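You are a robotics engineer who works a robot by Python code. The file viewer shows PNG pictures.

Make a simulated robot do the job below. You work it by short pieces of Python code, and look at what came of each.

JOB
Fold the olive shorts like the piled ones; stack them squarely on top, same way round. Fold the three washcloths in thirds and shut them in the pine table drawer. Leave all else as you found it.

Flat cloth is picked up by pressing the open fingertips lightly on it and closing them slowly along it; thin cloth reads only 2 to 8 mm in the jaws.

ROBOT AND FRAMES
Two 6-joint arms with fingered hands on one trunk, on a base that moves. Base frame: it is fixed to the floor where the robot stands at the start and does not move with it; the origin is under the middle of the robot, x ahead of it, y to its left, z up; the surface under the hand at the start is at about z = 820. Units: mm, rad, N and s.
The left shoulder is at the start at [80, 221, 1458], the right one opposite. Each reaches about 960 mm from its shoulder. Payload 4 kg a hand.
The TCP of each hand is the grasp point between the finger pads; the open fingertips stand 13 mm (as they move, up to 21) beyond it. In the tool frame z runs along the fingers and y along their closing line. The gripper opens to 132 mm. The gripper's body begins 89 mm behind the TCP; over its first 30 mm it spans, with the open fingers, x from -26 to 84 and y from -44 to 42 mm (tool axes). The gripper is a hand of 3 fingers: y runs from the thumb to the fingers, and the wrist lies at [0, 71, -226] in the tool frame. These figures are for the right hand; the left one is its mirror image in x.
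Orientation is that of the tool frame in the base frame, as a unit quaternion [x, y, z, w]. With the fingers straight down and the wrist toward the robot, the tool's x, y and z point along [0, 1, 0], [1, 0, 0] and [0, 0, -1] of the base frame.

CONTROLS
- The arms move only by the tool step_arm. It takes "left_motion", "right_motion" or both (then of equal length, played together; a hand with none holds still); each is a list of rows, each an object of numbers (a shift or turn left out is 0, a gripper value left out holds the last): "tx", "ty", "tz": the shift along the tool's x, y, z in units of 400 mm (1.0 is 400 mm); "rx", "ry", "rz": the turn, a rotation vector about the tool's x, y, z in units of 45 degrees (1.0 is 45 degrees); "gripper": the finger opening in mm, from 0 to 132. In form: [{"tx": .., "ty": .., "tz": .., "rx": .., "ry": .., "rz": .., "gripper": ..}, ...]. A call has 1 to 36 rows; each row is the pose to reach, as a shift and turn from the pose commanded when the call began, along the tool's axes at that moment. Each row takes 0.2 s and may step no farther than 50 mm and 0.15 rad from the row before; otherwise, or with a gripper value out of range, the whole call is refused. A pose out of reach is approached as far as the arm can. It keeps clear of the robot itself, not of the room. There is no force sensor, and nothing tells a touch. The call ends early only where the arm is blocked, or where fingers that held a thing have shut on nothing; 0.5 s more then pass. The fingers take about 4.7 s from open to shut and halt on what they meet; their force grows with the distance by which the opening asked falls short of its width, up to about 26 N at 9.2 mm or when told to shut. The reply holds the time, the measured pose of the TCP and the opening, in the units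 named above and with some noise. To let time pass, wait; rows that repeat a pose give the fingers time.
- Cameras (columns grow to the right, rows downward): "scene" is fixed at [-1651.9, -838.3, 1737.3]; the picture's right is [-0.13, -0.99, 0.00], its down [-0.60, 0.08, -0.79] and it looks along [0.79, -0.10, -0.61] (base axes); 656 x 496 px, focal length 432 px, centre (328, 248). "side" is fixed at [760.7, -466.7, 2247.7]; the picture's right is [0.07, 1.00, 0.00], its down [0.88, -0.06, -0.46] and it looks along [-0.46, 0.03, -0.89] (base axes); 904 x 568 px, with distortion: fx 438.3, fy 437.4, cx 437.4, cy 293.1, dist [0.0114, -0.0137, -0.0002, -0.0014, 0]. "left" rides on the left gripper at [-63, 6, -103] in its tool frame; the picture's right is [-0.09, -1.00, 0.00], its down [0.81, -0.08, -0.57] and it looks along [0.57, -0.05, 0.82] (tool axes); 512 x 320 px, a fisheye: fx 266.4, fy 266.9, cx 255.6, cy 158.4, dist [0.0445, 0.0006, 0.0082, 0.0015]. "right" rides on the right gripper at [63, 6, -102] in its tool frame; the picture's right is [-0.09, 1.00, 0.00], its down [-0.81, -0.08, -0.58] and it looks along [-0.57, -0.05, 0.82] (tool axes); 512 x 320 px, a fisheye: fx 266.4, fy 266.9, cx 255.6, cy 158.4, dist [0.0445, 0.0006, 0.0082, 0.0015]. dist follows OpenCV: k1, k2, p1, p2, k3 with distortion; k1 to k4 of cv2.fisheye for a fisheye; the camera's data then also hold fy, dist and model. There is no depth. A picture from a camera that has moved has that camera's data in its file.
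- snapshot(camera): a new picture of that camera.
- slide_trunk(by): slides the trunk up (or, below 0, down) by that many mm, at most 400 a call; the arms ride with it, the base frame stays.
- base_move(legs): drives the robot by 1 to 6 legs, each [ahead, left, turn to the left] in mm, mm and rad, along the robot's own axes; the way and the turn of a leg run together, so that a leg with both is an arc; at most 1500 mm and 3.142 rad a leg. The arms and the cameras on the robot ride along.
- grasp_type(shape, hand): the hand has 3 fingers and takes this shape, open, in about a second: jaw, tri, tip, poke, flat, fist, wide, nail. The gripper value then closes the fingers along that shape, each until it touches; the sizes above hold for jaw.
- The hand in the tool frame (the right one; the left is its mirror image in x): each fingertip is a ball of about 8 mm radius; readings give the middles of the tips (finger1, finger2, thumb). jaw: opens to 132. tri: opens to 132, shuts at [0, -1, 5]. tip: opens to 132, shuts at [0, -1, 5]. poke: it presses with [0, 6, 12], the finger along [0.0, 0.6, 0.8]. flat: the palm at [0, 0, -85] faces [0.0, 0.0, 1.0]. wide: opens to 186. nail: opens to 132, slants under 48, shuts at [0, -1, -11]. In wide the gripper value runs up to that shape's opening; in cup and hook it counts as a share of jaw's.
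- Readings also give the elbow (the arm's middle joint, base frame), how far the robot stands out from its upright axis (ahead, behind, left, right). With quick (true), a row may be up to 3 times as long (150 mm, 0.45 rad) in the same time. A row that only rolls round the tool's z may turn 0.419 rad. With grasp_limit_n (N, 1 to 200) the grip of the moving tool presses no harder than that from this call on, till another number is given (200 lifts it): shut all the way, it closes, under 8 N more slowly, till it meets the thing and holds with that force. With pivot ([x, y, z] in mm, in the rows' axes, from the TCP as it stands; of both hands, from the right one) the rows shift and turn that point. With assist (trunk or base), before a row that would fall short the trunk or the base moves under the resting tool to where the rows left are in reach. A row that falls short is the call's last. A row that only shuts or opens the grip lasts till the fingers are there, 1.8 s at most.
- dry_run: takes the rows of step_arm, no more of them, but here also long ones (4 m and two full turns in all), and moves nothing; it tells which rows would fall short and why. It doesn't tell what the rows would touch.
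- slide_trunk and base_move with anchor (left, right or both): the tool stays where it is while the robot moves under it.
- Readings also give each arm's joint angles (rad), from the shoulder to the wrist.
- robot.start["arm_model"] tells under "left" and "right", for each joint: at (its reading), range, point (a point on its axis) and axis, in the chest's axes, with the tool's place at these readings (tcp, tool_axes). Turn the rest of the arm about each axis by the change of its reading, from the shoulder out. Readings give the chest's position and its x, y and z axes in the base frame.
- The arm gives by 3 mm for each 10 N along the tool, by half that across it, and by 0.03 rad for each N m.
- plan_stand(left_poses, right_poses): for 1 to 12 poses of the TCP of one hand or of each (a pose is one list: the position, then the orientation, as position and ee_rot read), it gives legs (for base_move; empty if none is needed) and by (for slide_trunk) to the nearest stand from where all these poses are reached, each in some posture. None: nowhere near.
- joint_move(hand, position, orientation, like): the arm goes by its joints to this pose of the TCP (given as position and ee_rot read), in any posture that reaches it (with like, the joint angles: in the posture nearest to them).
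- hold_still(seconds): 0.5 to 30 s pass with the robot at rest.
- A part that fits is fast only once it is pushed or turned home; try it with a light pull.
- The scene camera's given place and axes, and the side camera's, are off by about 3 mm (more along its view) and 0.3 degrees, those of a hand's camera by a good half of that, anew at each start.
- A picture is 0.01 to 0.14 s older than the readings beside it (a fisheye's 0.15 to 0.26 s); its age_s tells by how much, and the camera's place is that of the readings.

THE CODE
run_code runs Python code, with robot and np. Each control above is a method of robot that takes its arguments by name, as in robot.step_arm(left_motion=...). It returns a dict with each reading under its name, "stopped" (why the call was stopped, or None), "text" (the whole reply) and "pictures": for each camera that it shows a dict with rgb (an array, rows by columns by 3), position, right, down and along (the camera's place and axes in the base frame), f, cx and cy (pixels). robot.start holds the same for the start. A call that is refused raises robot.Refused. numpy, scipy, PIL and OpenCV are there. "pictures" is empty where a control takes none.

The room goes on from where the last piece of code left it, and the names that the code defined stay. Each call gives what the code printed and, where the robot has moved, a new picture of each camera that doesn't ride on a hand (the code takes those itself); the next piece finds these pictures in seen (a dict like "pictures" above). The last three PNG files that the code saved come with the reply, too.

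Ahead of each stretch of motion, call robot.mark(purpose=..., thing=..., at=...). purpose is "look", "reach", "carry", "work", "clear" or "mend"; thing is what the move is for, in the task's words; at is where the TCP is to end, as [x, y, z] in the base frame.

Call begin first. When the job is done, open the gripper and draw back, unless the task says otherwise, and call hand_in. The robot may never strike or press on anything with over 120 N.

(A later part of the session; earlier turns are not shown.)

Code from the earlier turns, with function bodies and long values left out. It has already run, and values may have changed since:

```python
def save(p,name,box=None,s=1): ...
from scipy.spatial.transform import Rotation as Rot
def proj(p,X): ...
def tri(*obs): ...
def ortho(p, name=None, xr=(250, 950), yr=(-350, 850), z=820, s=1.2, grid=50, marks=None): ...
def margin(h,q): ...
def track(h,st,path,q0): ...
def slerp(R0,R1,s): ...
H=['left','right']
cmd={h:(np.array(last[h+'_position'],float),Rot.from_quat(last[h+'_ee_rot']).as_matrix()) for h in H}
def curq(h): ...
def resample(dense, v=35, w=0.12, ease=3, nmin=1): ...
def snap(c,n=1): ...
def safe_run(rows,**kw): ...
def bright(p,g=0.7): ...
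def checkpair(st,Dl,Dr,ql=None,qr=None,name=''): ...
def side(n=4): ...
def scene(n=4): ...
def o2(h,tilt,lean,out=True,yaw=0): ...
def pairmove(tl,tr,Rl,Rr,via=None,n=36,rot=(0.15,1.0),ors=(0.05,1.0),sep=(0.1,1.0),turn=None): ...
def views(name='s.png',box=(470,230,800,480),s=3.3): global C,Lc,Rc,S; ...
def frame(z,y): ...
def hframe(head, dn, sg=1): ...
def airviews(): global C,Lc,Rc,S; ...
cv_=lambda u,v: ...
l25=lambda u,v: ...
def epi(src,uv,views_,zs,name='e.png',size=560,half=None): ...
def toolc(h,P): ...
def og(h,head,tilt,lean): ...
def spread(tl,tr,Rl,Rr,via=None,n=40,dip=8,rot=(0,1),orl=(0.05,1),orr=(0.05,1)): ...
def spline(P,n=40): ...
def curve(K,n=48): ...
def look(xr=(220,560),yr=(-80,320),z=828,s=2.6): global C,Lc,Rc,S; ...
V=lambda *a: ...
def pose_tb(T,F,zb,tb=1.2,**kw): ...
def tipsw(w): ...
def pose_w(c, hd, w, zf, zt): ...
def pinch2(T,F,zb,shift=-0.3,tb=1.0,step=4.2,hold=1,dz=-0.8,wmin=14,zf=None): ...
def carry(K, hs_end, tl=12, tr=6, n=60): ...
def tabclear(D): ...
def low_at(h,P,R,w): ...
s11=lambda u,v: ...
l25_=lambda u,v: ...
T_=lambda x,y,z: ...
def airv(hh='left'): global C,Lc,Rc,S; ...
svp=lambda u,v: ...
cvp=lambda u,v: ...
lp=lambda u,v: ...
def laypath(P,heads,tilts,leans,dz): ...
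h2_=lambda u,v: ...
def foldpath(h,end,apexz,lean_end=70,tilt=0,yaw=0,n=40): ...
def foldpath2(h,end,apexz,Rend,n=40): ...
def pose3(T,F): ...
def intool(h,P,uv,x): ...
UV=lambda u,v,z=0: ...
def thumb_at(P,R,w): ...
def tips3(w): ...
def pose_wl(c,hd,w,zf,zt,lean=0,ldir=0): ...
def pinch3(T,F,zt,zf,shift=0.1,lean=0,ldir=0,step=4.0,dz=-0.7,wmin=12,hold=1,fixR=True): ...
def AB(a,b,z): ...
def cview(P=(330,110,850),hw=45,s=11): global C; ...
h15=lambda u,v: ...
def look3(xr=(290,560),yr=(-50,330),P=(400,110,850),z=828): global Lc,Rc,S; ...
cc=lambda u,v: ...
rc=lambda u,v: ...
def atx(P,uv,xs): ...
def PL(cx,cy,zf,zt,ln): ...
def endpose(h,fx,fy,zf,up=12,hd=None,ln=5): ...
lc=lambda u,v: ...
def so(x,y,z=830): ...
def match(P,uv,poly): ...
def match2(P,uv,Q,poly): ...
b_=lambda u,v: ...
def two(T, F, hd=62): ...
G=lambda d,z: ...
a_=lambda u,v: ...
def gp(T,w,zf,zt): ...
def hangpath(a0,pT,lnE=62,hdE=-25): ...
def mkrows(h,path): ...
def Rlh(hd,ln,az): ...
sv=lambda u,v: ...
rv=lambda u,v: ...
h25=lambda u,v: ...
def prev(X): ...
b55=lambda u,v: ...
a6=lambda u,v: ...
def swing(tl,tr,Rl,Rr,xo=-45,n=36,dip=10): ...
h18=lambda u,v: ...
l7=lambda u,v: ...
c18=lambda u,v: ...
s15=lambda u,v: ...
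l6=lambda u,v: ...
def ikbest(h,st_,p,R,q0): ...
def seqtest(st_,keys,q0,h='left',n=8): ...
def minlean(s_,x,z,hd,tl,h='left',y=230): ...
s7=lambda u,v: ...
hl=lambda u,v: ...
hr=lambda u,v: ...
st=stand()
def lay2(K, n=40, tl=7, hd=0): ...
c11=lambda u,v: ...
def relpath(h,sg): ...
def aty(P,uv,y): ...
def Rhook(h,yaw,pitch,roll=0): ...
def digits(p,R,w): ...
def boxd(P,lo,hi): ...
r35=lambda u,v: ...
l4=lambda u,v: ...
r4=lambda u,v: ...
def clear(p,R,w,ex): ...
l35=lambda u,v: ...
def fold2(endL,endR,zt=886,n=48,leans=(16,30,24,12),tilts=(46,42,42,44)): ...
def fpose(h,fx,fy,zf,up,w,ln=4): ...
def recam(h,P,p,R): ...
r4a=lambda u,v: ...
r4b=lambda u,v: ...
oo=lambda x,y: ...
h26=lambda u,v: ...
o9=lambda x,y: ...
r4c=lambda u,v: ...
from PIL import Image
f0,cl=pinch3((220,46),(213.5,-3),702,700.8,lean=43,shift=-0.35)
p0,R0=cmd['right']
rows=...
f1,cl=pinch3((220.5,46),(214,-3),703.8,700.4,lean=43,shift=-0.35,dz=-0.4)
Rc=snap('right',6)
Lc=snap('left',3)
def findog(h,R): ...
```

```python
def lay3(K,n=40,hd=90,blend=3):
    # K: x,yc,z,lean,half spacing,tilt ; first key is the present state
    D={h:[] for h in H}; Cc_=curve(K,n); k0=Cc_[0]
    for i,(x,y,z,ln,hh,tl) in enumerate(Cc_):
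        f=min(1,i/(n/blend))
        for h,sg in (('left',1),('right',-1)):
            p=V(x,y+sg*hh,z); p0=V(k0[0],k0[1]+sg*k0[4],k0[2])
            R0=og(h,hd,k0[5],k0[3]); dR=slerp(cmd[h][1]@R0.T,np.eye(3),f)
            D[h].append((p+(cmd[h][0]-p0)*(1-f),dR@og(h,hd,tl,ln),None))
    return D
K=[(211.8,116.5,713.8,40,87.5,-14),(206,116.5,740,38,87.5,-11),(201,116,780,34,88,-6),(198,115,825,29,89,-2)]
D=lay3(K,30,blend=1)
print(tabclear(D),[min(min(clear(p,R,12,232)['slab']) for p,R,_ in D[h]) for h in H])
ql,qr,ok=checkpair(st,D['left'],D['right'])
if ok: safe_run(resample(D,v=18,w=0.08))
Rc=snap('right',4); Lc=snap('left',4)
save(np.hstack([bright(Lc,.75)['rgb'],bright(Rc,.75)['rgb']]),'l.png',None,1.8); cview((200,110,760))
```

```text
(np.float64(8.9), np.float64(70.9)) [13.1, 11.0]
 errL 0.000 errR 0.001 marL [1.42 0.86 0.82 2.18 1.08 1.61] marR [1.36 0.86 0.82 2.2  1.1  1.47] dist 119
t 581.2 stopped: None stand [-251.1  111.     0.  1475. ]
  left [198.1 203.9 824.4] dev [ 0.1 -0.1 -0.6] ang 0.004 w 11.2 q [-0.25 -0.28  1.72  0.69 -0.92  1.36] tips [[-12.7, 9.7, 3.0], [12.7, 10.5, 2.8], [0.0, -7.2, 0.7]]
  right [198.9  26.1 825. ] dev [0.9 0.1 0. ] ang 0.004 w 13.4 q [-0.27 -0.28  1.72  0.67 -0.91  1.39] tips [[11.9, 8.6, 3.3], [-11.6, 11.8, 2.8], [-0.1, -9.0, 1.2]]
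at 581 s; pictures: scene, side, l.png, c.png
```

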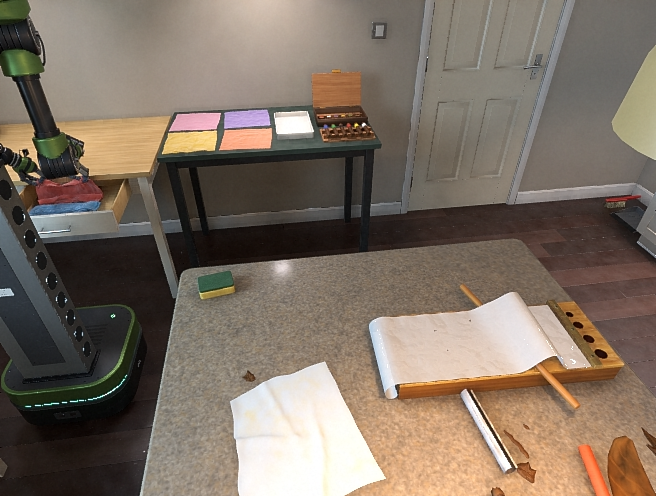

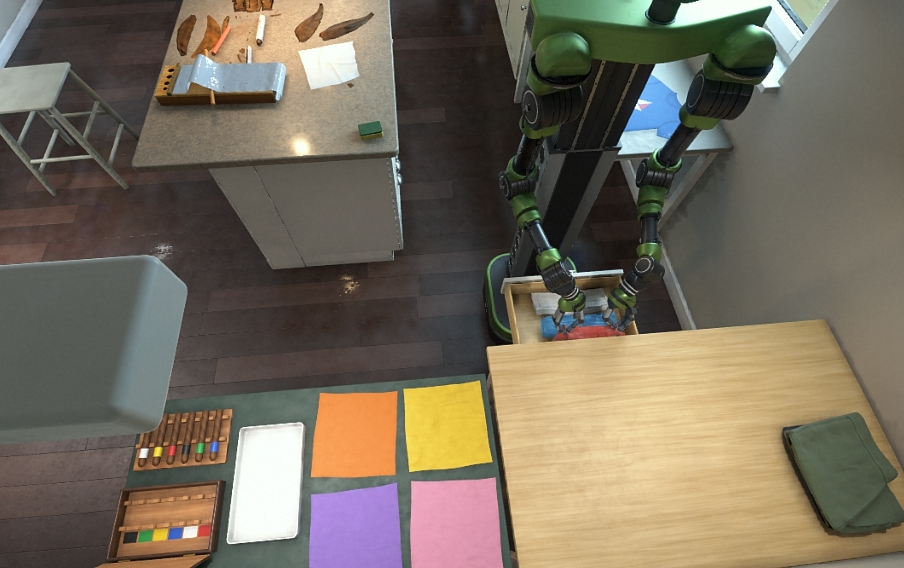

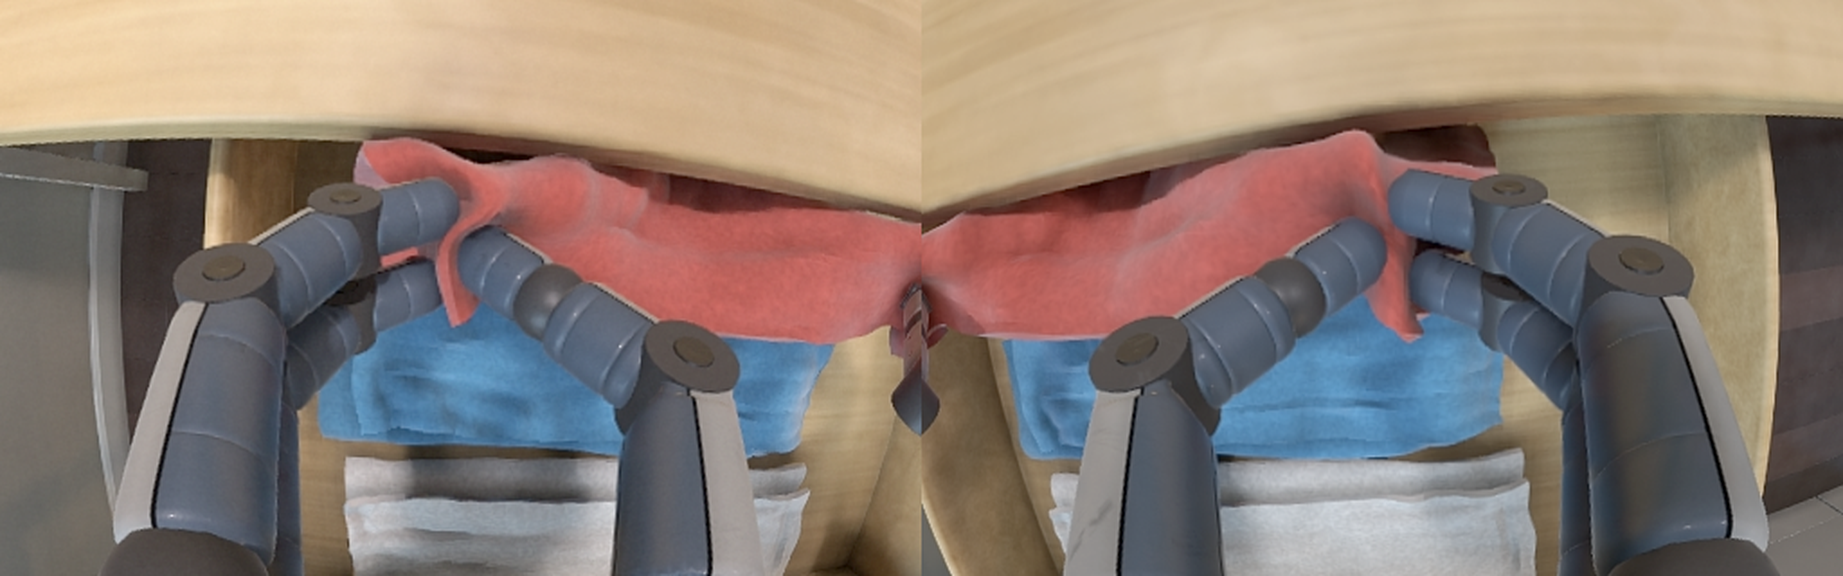

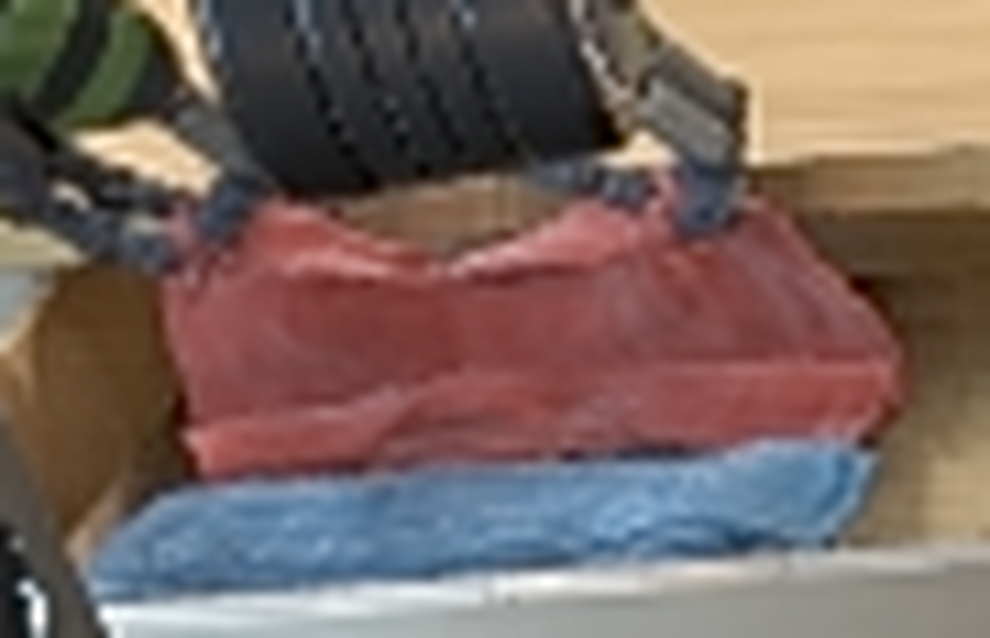

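```python
K=[(198,115,825,29,89,-2),(200,114,880,24,92,1),(203,109,950,19,94.5,3),(205,98,1025,15,95.5,4)]
D=lay3(K,30,blend=1)
ql,qr,ok=checkpair(st,D['left'],D['right'])
if ok: safe_run(resample(D,v=22,w=0.08))
airv('right')
```

```text
errL 0.000 errR 0.000 marL [1.62 0.86 0.38 2.14 0.34 1.14] marR [1.59 0.86 0.37 2.11 0.29 1.19] dist 170
t 584.3 stopped: None stand [-251.1  111.     0.  1475. ]
  left [ 205.1  192.9 1024.8] dev [ 0.1 -0.6 -0.2] ang 0.004 w 11.2 q [-0.17 -0.07  2.17  0.72 -1.67  1.86] tips [[-12.7, 9.7, 3.0], [12.7, 10.5, 2.8], [0.0, -7.2, 0.7]]
  right [ 206.     1.9 1024.2] dev [ 1.  -0.6 -0.8] ang 0.005 w 12.9 q [-0.07 -0.08  2.18  0.75 -1.72  1.8 ] tips [[11.9, 8.6, 3.3], [-11.9, 10.5, 3.1], [-0.1, -9.0, 1.2]]
at 585 s; pictures: scene, side, s.png, l.png, r.png
```

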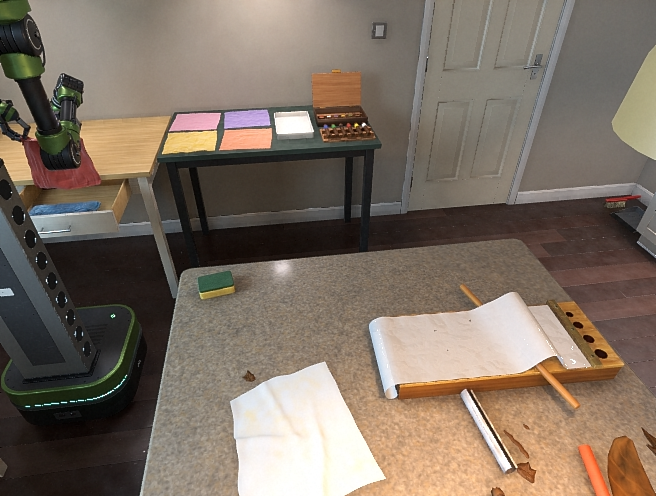

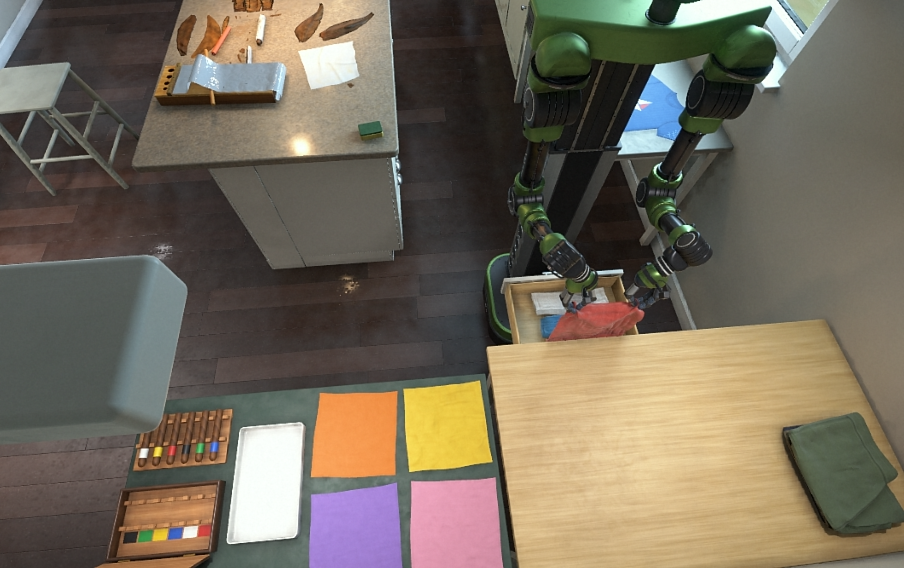

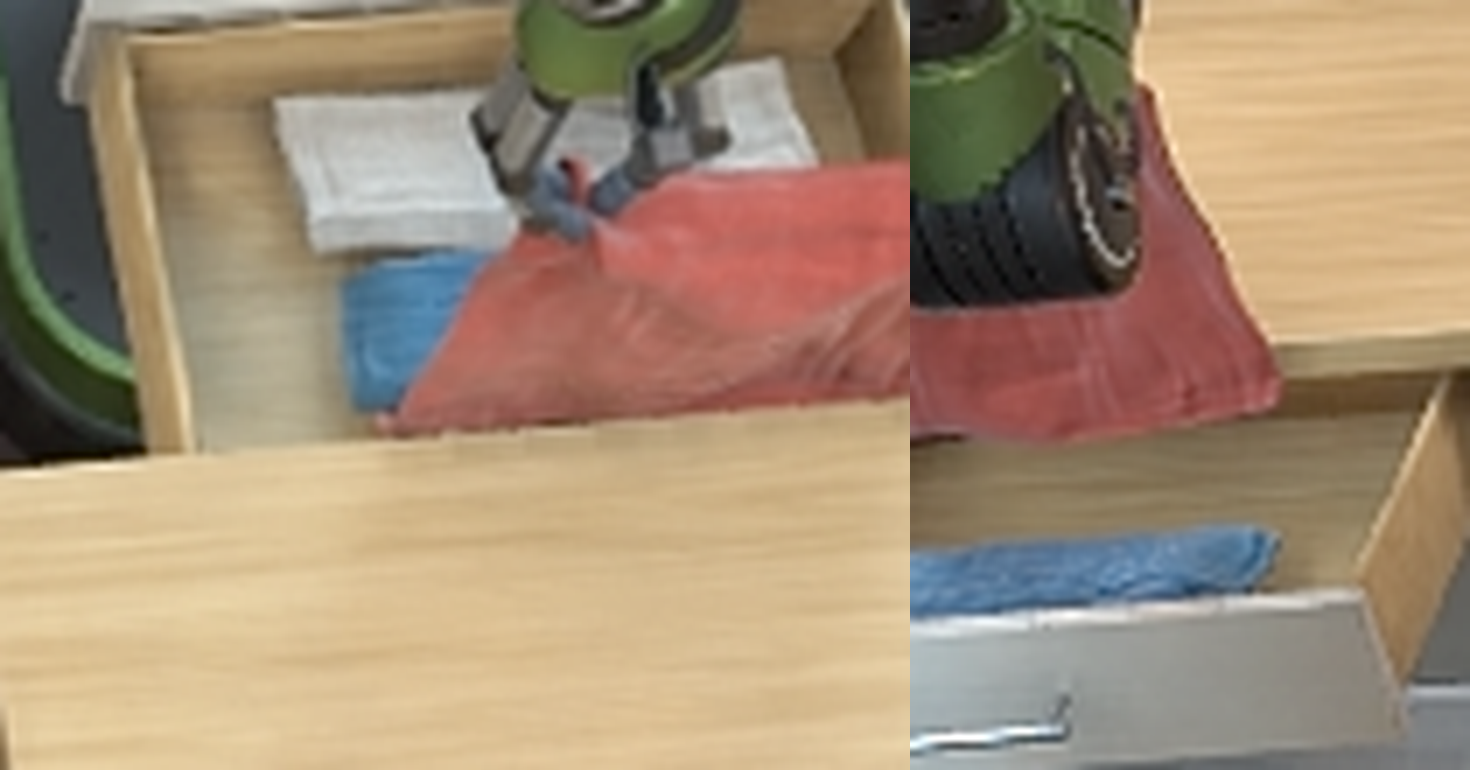

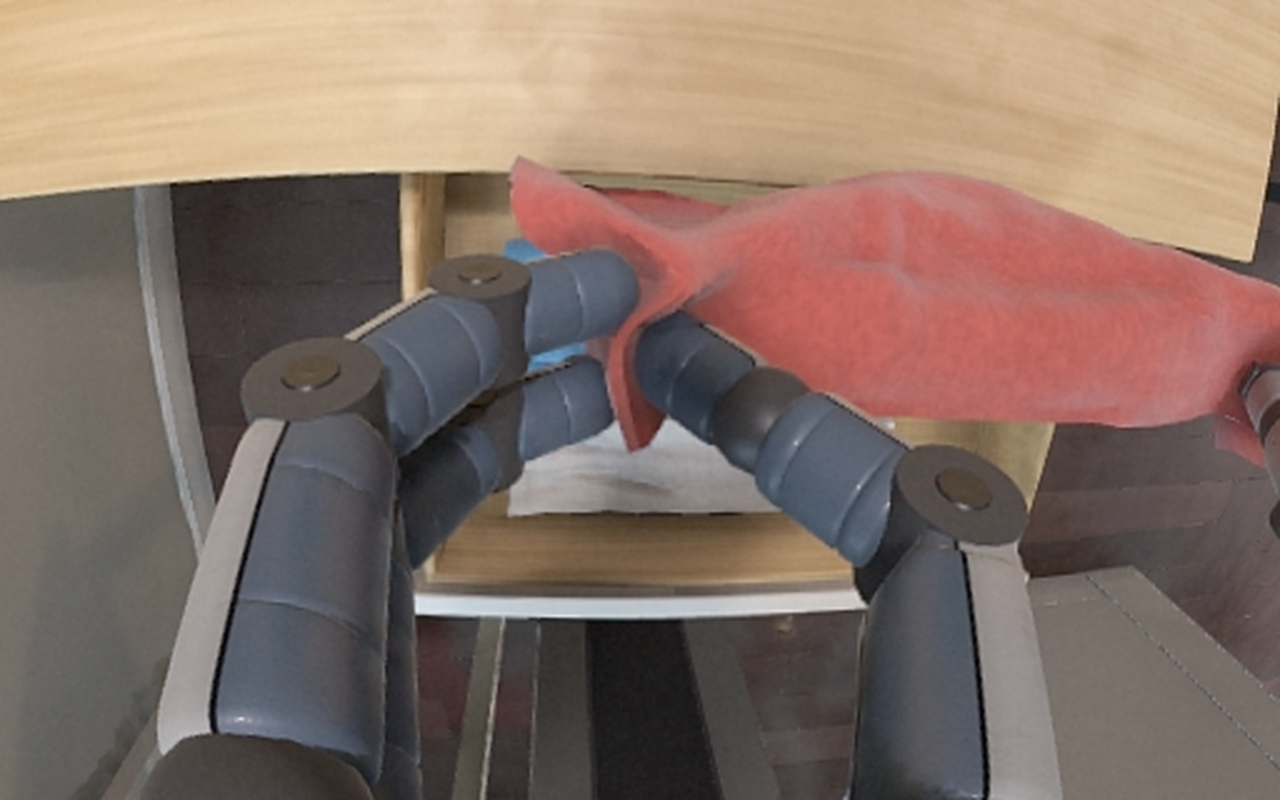

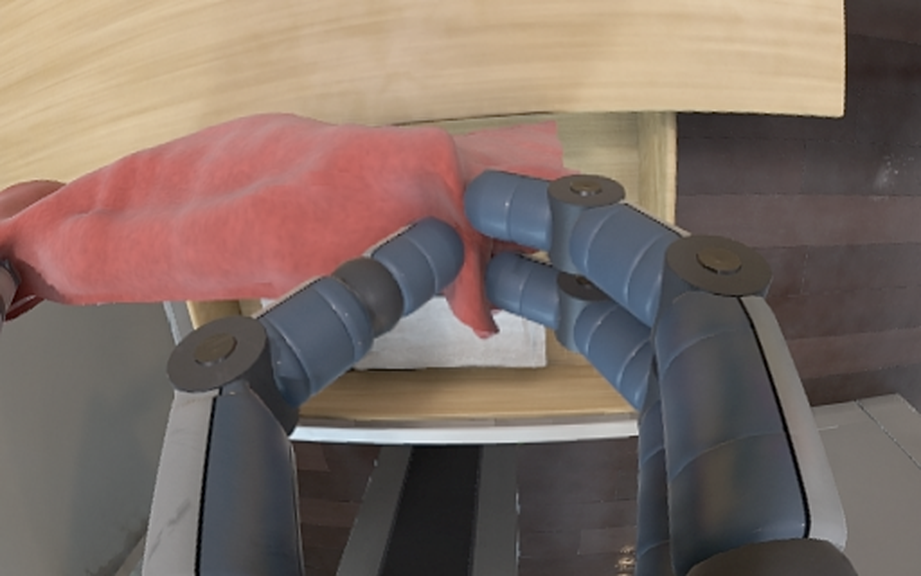

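```python
C=scene(12); S=side(12)
save(bright(C,.7),'c.png',(10,125,115,200),12)
save(bright(S,.8),'s.png',(535,285,660,355),11)
```

```text
at 585 s; pictures: c.png, s.png
```

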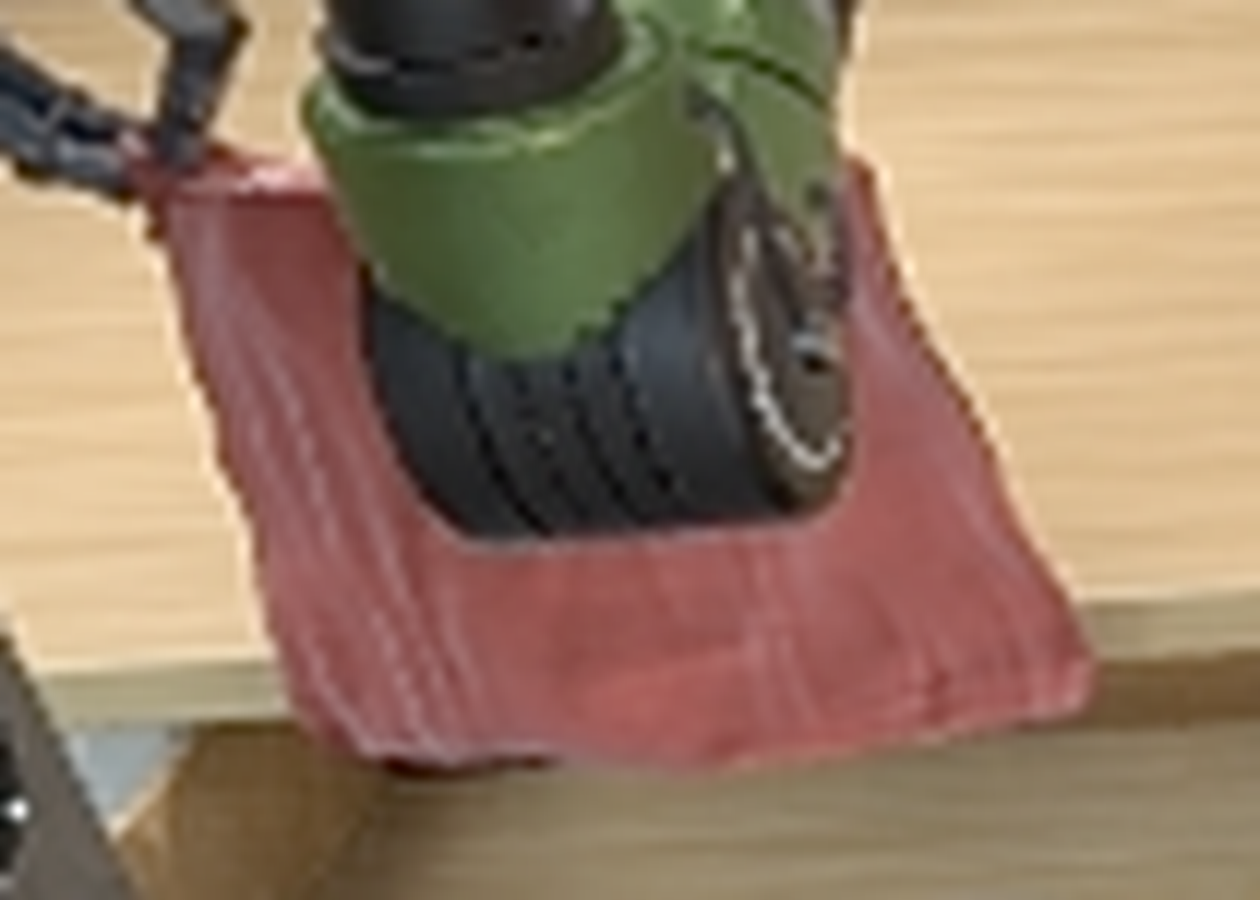

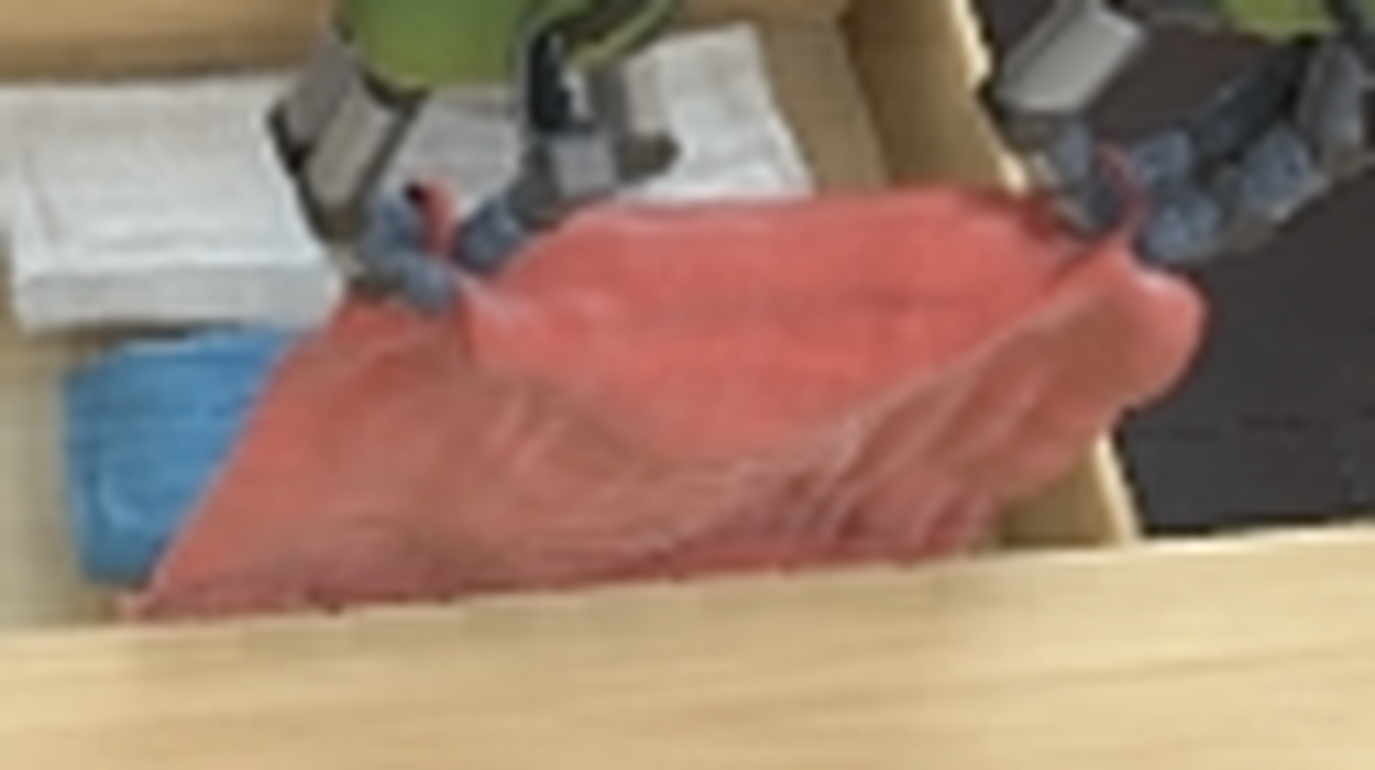

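```python
c1=(10+1088/12-.5,125+700/12-.5)
print(atx(C,c1,[210,220,230,240]))
try: print(tri([(C,c1),(Rc,(556/1.8,122/1.8))]))
except Exception as e: print(e)
for u,v in ((700,772),(390,770),(295,710),(900,742)):
    print((u,v),atx(C,(10+u/12-.5,125+v/12-.5),[210,225,240]))
for u,v in ((1150,598),(1150,655),(150,665),(150,720)):
    print('slab',(u,v),atx(C,(10+u/12-.5,125+v/12-.5),[233]))
Rc=snap('right',6); Lc=snap('left',6)
save(bright(Rc,.8),'r.png',(180,40,360,130),7); save(bright(Lc,.8),'l.png',(170,40,350,130),7)
```

```text
[[210.0, -40.0, 790.0], [220.0, -36.0, 785.0], [230.0, -32.0, 780.0], [240.0, -27.0, 775.0]]
tuple indices must be integers or slices, not str
(700, 772) [[210.0, 106.0, 770.0], [225.0, 114.0, 763.0], [240.0, 121.0, 755.0]]
(390, 770) [[210.0, 213.0, 779.0], [225.0, 221.0, 772.0], [240.0, 230.0, 764.0]]
(295, 710) [[210.0, 236.0, 806.0], [225.0, 245.0, 799.0], [240.0, 253.0, 791.0]]
(900, 742) [[210.0, 32.0, 778.0], [225.0, 39.0, 770.0], [240.0, 46.0, 762.0]]
slab (1150, 598) [[233.0, -65.0, 820.0]]
slab (1150, 655) [[233.0, -58.0, 796.0]]
slab (150, 665) [[233.0, 291.0, 817.0]]
slab (150, 720) [[233.0, 300.0, 794.0]]
at 585 s; pictures: r.png, l.png
```

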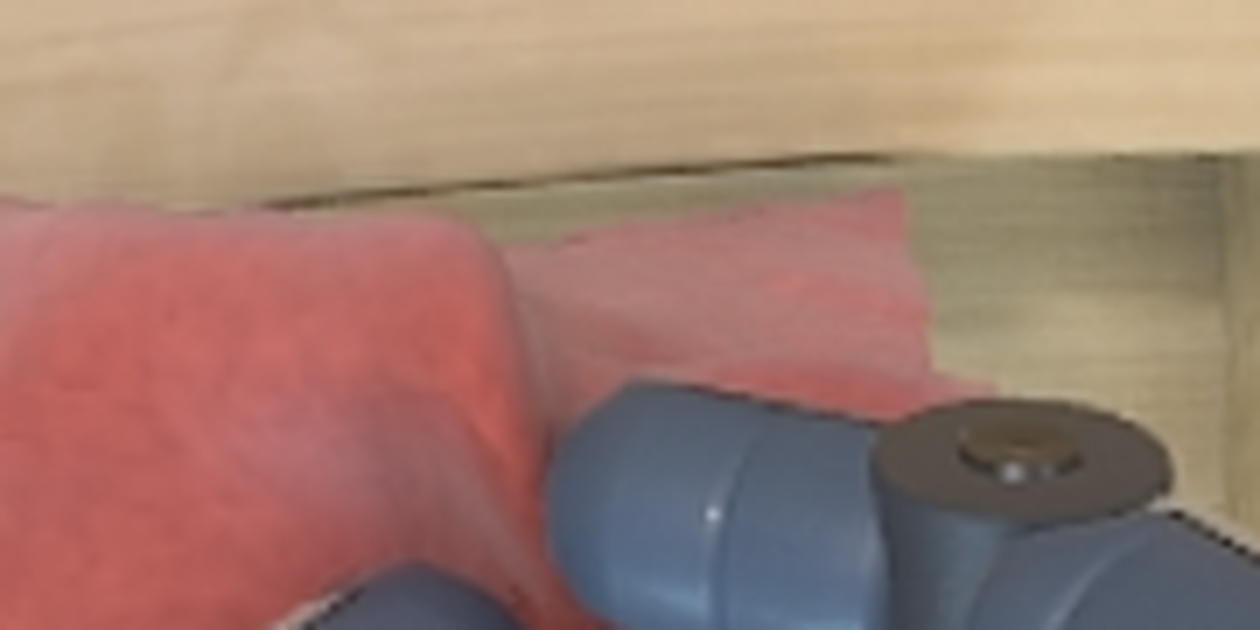

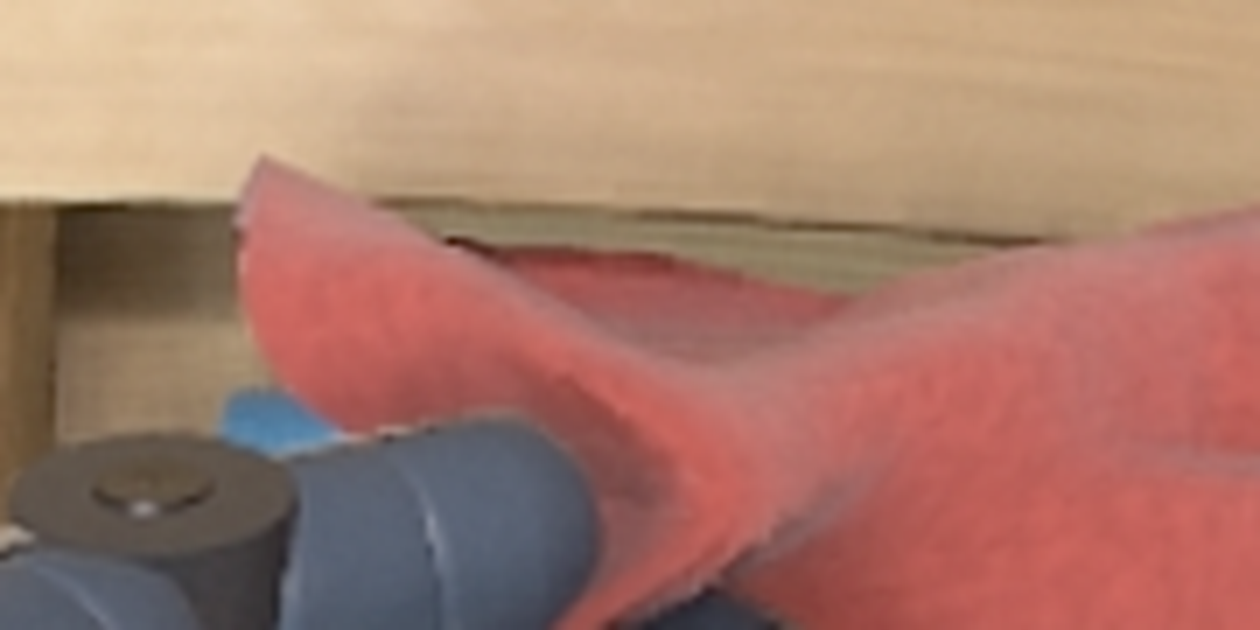

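```python
robot.mark(purpose='mend',thing='red washcloth',at=[378,81,895])
K=[(205,98,1025,15,95.5,4),(218,83,1019,14,95.5,4),(252,81,1011,11,95.5,4),(297,81,987,6,95.5,4),(340,81,950,1,95.5,4),(368,81,914,-2,95.5,4),(378,81,895,-2,95.5,4)]
D=lay3(K,60,blend=6)
ql,qr,ok=checkpair(st,D['left'],D['right'])
R1=resample({h:D[h][:16] for h in H},v=8,w=0.08,ease=2); 
rows=resample(D,v=16,w=0.08,ease=5)
print(len(rows['left']))
if ok: safe_run(rows)
look3(xr=(200,470),yr=(-100,290),P=(260,90,820),z=823)
```

```text
errL 0.000 errR 0.000 marL [1.67 1.07 0.38 2.09 0.33 1.11] marR [1.79 1.06 0.37 2.08 0.24 1.19] dist 191
19
t 589.3 stopped: None stand [-251.1  111.     0.  1475. ]
  left [378.3 175.5 894.2] dev [ 0.3 -1.  -0.8] ang 0.002 w 11.2 q [-0.13  0.53  1.    0.77 -1.47  1.65] tips [[-12.7, 9.7, 3.0], [12.7, 10.5, 2.8], [0.0, -7.2, 0.7]]
  right [379.1 -15.  894.3] dev [ 1.1 -0.5 -0.7] ang 0.003 w 12.9 q [-0.01  0.51  1.03  0.77 -1.56  1.58] tips [[11.7, 8.1, 2.9], [-11.6, 12.1, 4.2], [-0.1, -9.0, 1.2]]
at 589 s; pictures: scene, side, o.png, l.png, c.png
```

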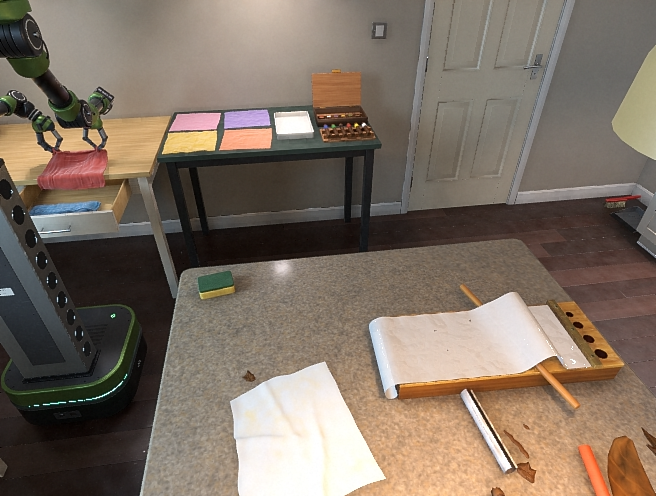

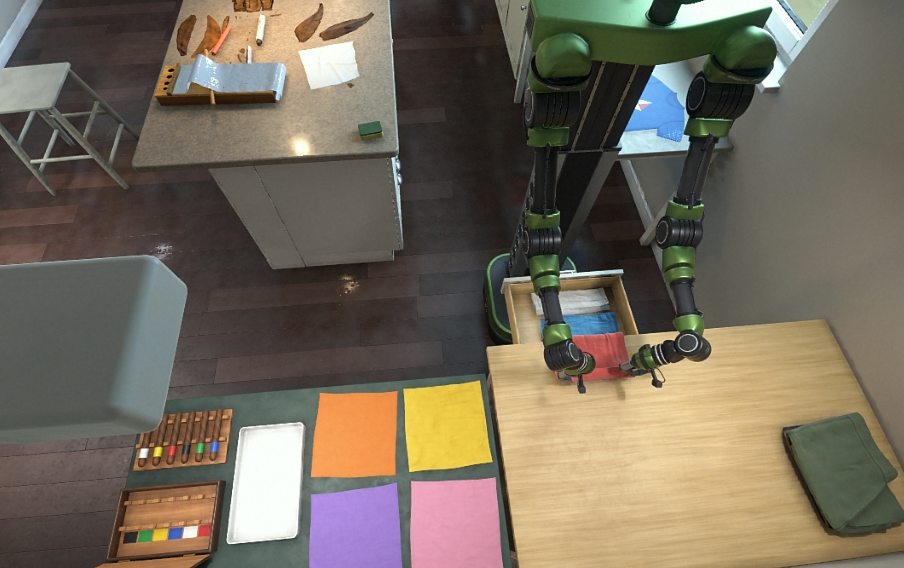

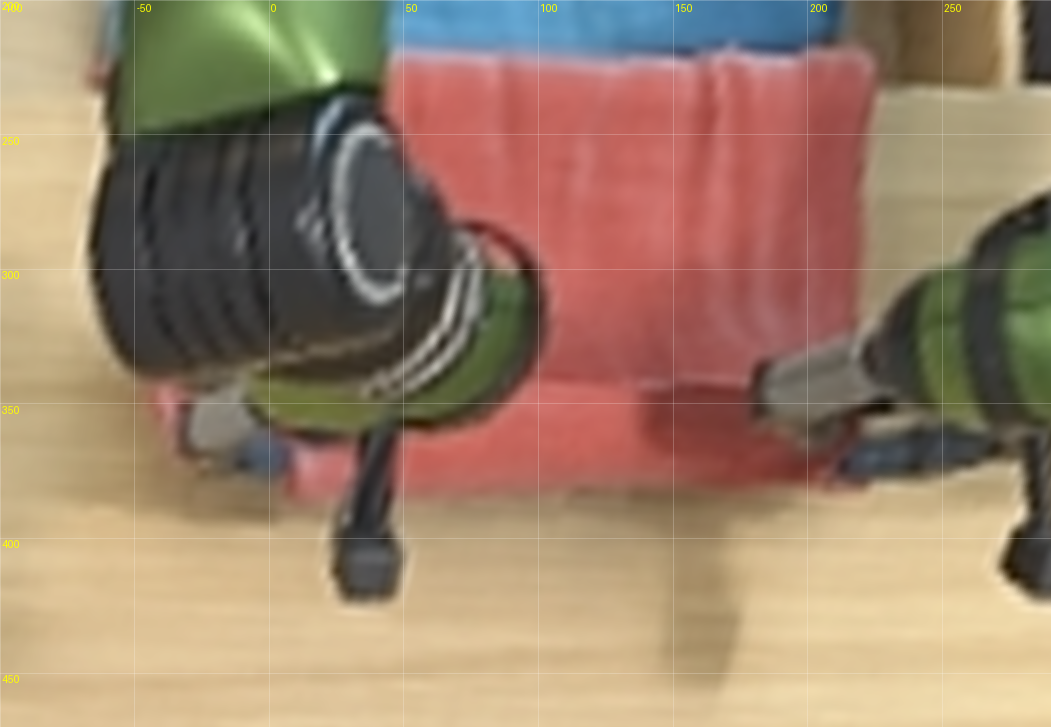

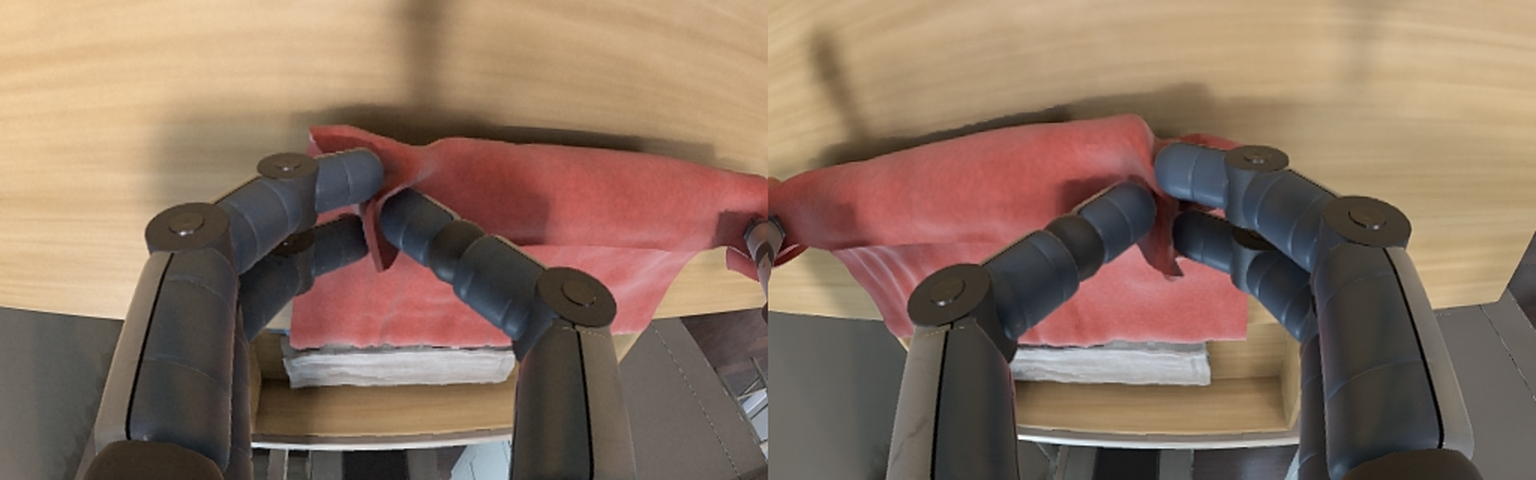

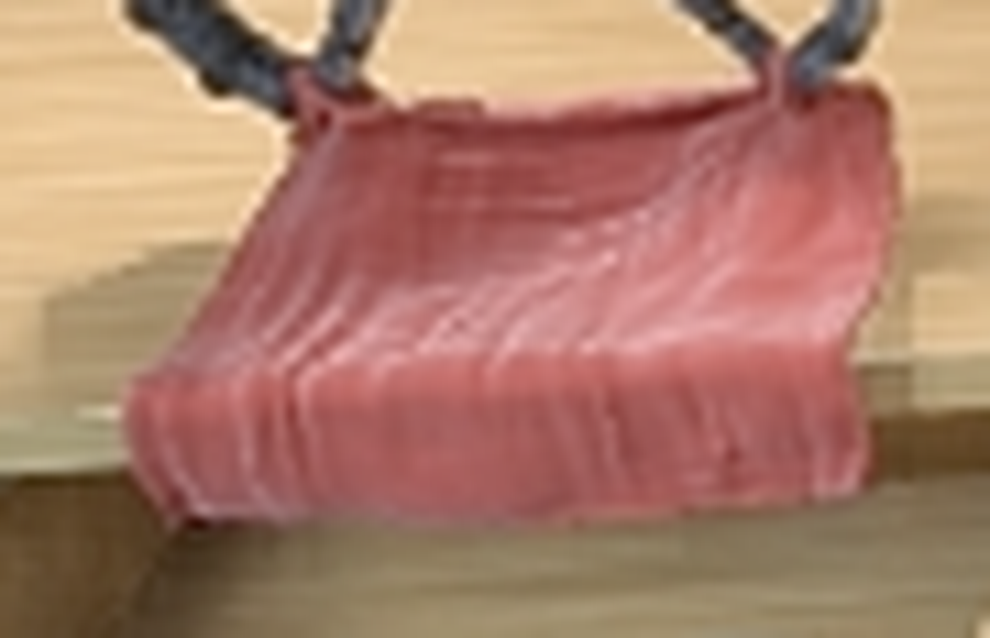

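```python
C=scene(12); q=proj(C,[V(260,90,820)])[0]; ox,oy=int(q[0])-45,int(q[1])-31
for u,v in ((858,492),(640,518),(450,525),(180,522),(128,410),(135,385),(850,345)):
    print((u,v),atx(C,(ox+u/11-.5,oy+v/11-.5),[215,222,229]))
Rc=snap('right',6); Lc=snap('left',6)
ortho(bright(Rc,.8),'r.png',(200,400),(-100,100),z=824,s=4.5); ortho(bright(Lc,.8),'l.png',(200,400),(60,260),z=824,s=4.5)
```

```text
(858, 492) [[215.0, -47.0, 770.0], [222.0, -44.0, 766.0], [229.0, -41.0, 762.0]]
(640, 518) [[215.0, 41.0, 764.0], [222.0, 44.0, 760.0], [229.0, 48.0, 757.0]]
(450, 525) [[215.0, 115.0, 766.0], [222.0, 119.0, 763.0], [229.0, 122.0, 759.0]]
(180, 522) [[215.0, 217.0, 775.0], [222.0, 221.0, 772.0], [229.0, 225.0, 768.0]]
(128, 410) [[215.0, 217.0, 827.0], [222.0, 221.0, 823.0], [229.0, 225.0, 820.0]]
(135, 385) [[215.0, 210.0, 838.0], [222.0, 214.0, 834.0], [229.0, 218.0, 831.0]]
(850, 345) [[215.0, -64.0, 836.0], [222.0, -61.0, 833.0], [229.0, -58.0, 830.0]]
at 589 s; pictures: r.png, l.png
```

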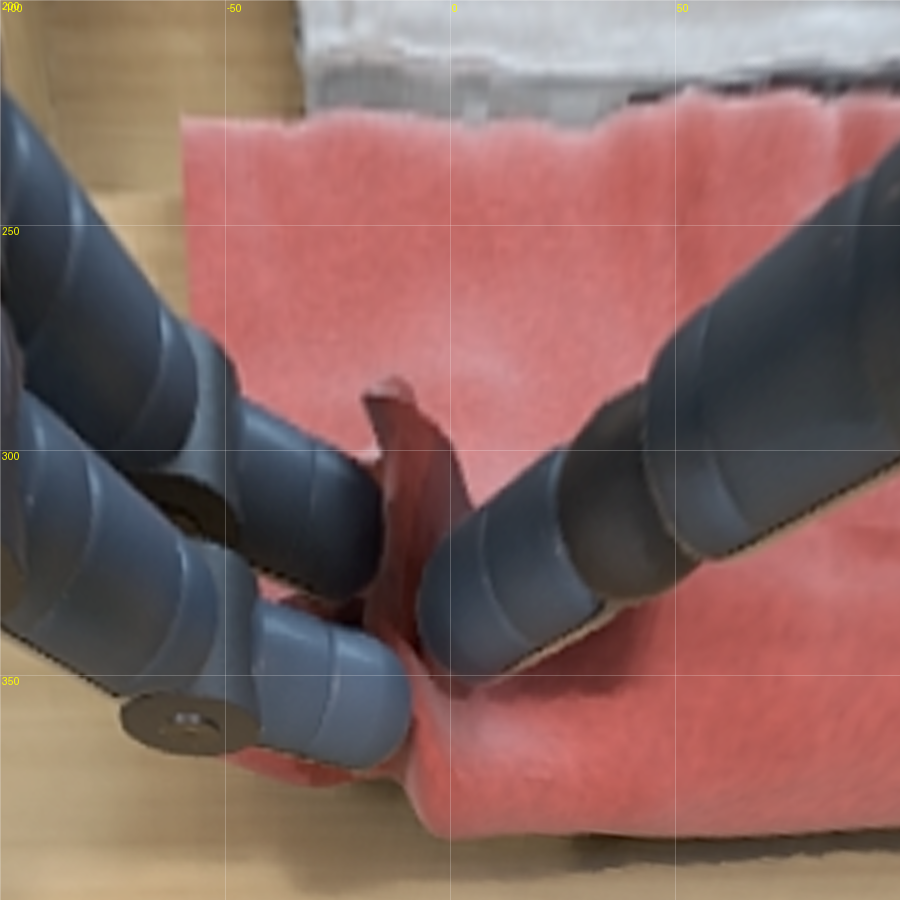

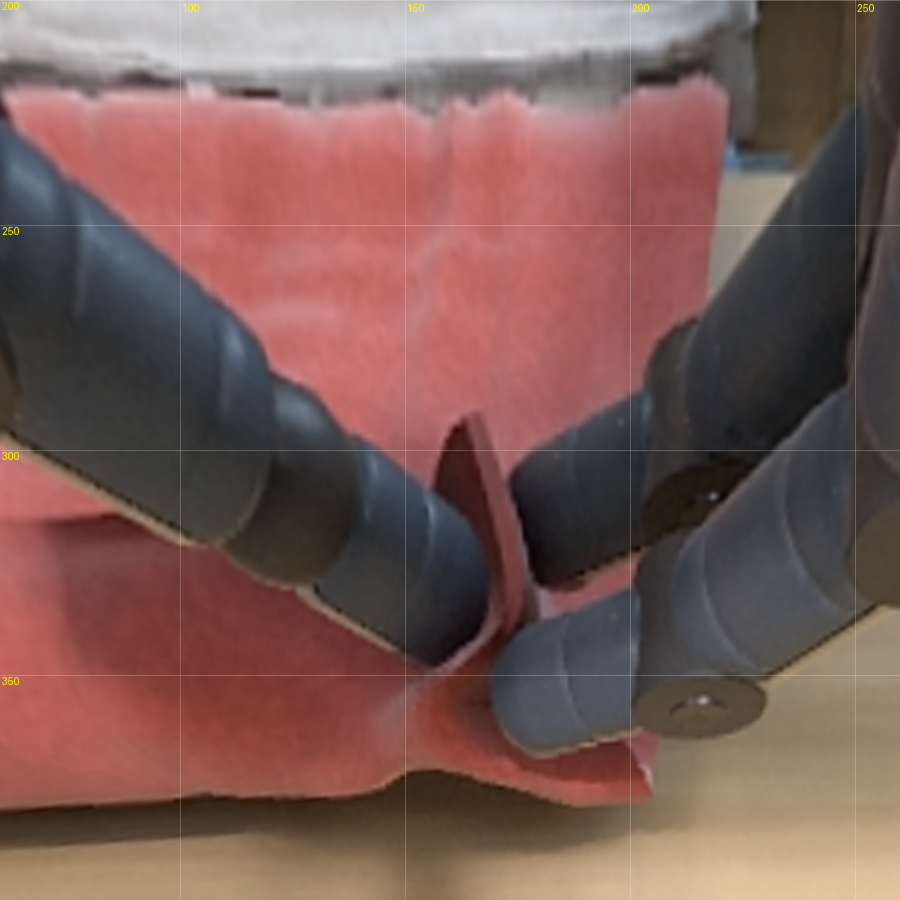

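```python
robot.mark(purpose='work',thing='red washcloth',at=[288,81,843])
K=[(378,81,895,-2,95.5,4),(360,81,900,0,95.5,3),(334,81,894,2,95.5,1),(311,81,877,4,95.5,-1),(295,81,857,4,95.5,-3),(288,81,843,4,95.5,-4)]
D=lay3(K,50,blend=5)
ql,qr,ok=checkpair(st,D['left'],D['right'])
rows=resample(D,v=13,w=0.08,ease=3)
if ok: safe_run(rows)
look3(xr=(200,420),yr=(-100,270),P=(270,90,820),z=826)
ortho(bright(Rc,.8),'r.png',(220,400),(-100,100),z=828,s=4.2); ortho(bright(Lc,.8),'l2.png',(220,400),(60,260),z=828,s=4.2)
Image.fromarray(np.hstack([np.array(Image.open('r.png').convert('RGB')),np.array(Image.open('l2.png').convert('RGB'))])).save('l2.png')
cview((270,90,820)); ortho(bright(S,.85),'o.png',(200,420),(-100,270),z=826,s=3)
```

```text
errL 0.000 errR 0.000 marL [1.64 1.34 0.98 2.09 0.5  1.28] marR [1.78 1.31 1.02 2.09 0.42 1.37] dist 175
t 592.0 stopped: None stand [-251.1  111.     0.  1475. ]
  left [288.4 175.8 842.2] dev [ 0.4 -0.7 -0.8] ang 0.006 w 11.2 q [-0.23  0.21  1.35  0.61 -1.37  1.7 ] tips [[-12.7, 9.7, 3.0], [12.7, 10.5, 2.8], [-0.2, -7.6, 0.5]]
  right [289.2 -14.5 842.5] dev [ 1.2  0.  -0.5] ang 0.003 w 12.6 q [-0.08  0.18  1.39  0.62 -1.46  1.6 ] tips [[11.7, 8.9, 2.6], [-11.6, 12.1, 4.2], [-0.1, -9.0, 1.2]]
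at 592 s; pictures: scene, side, l2.png, c.png, o.png
```

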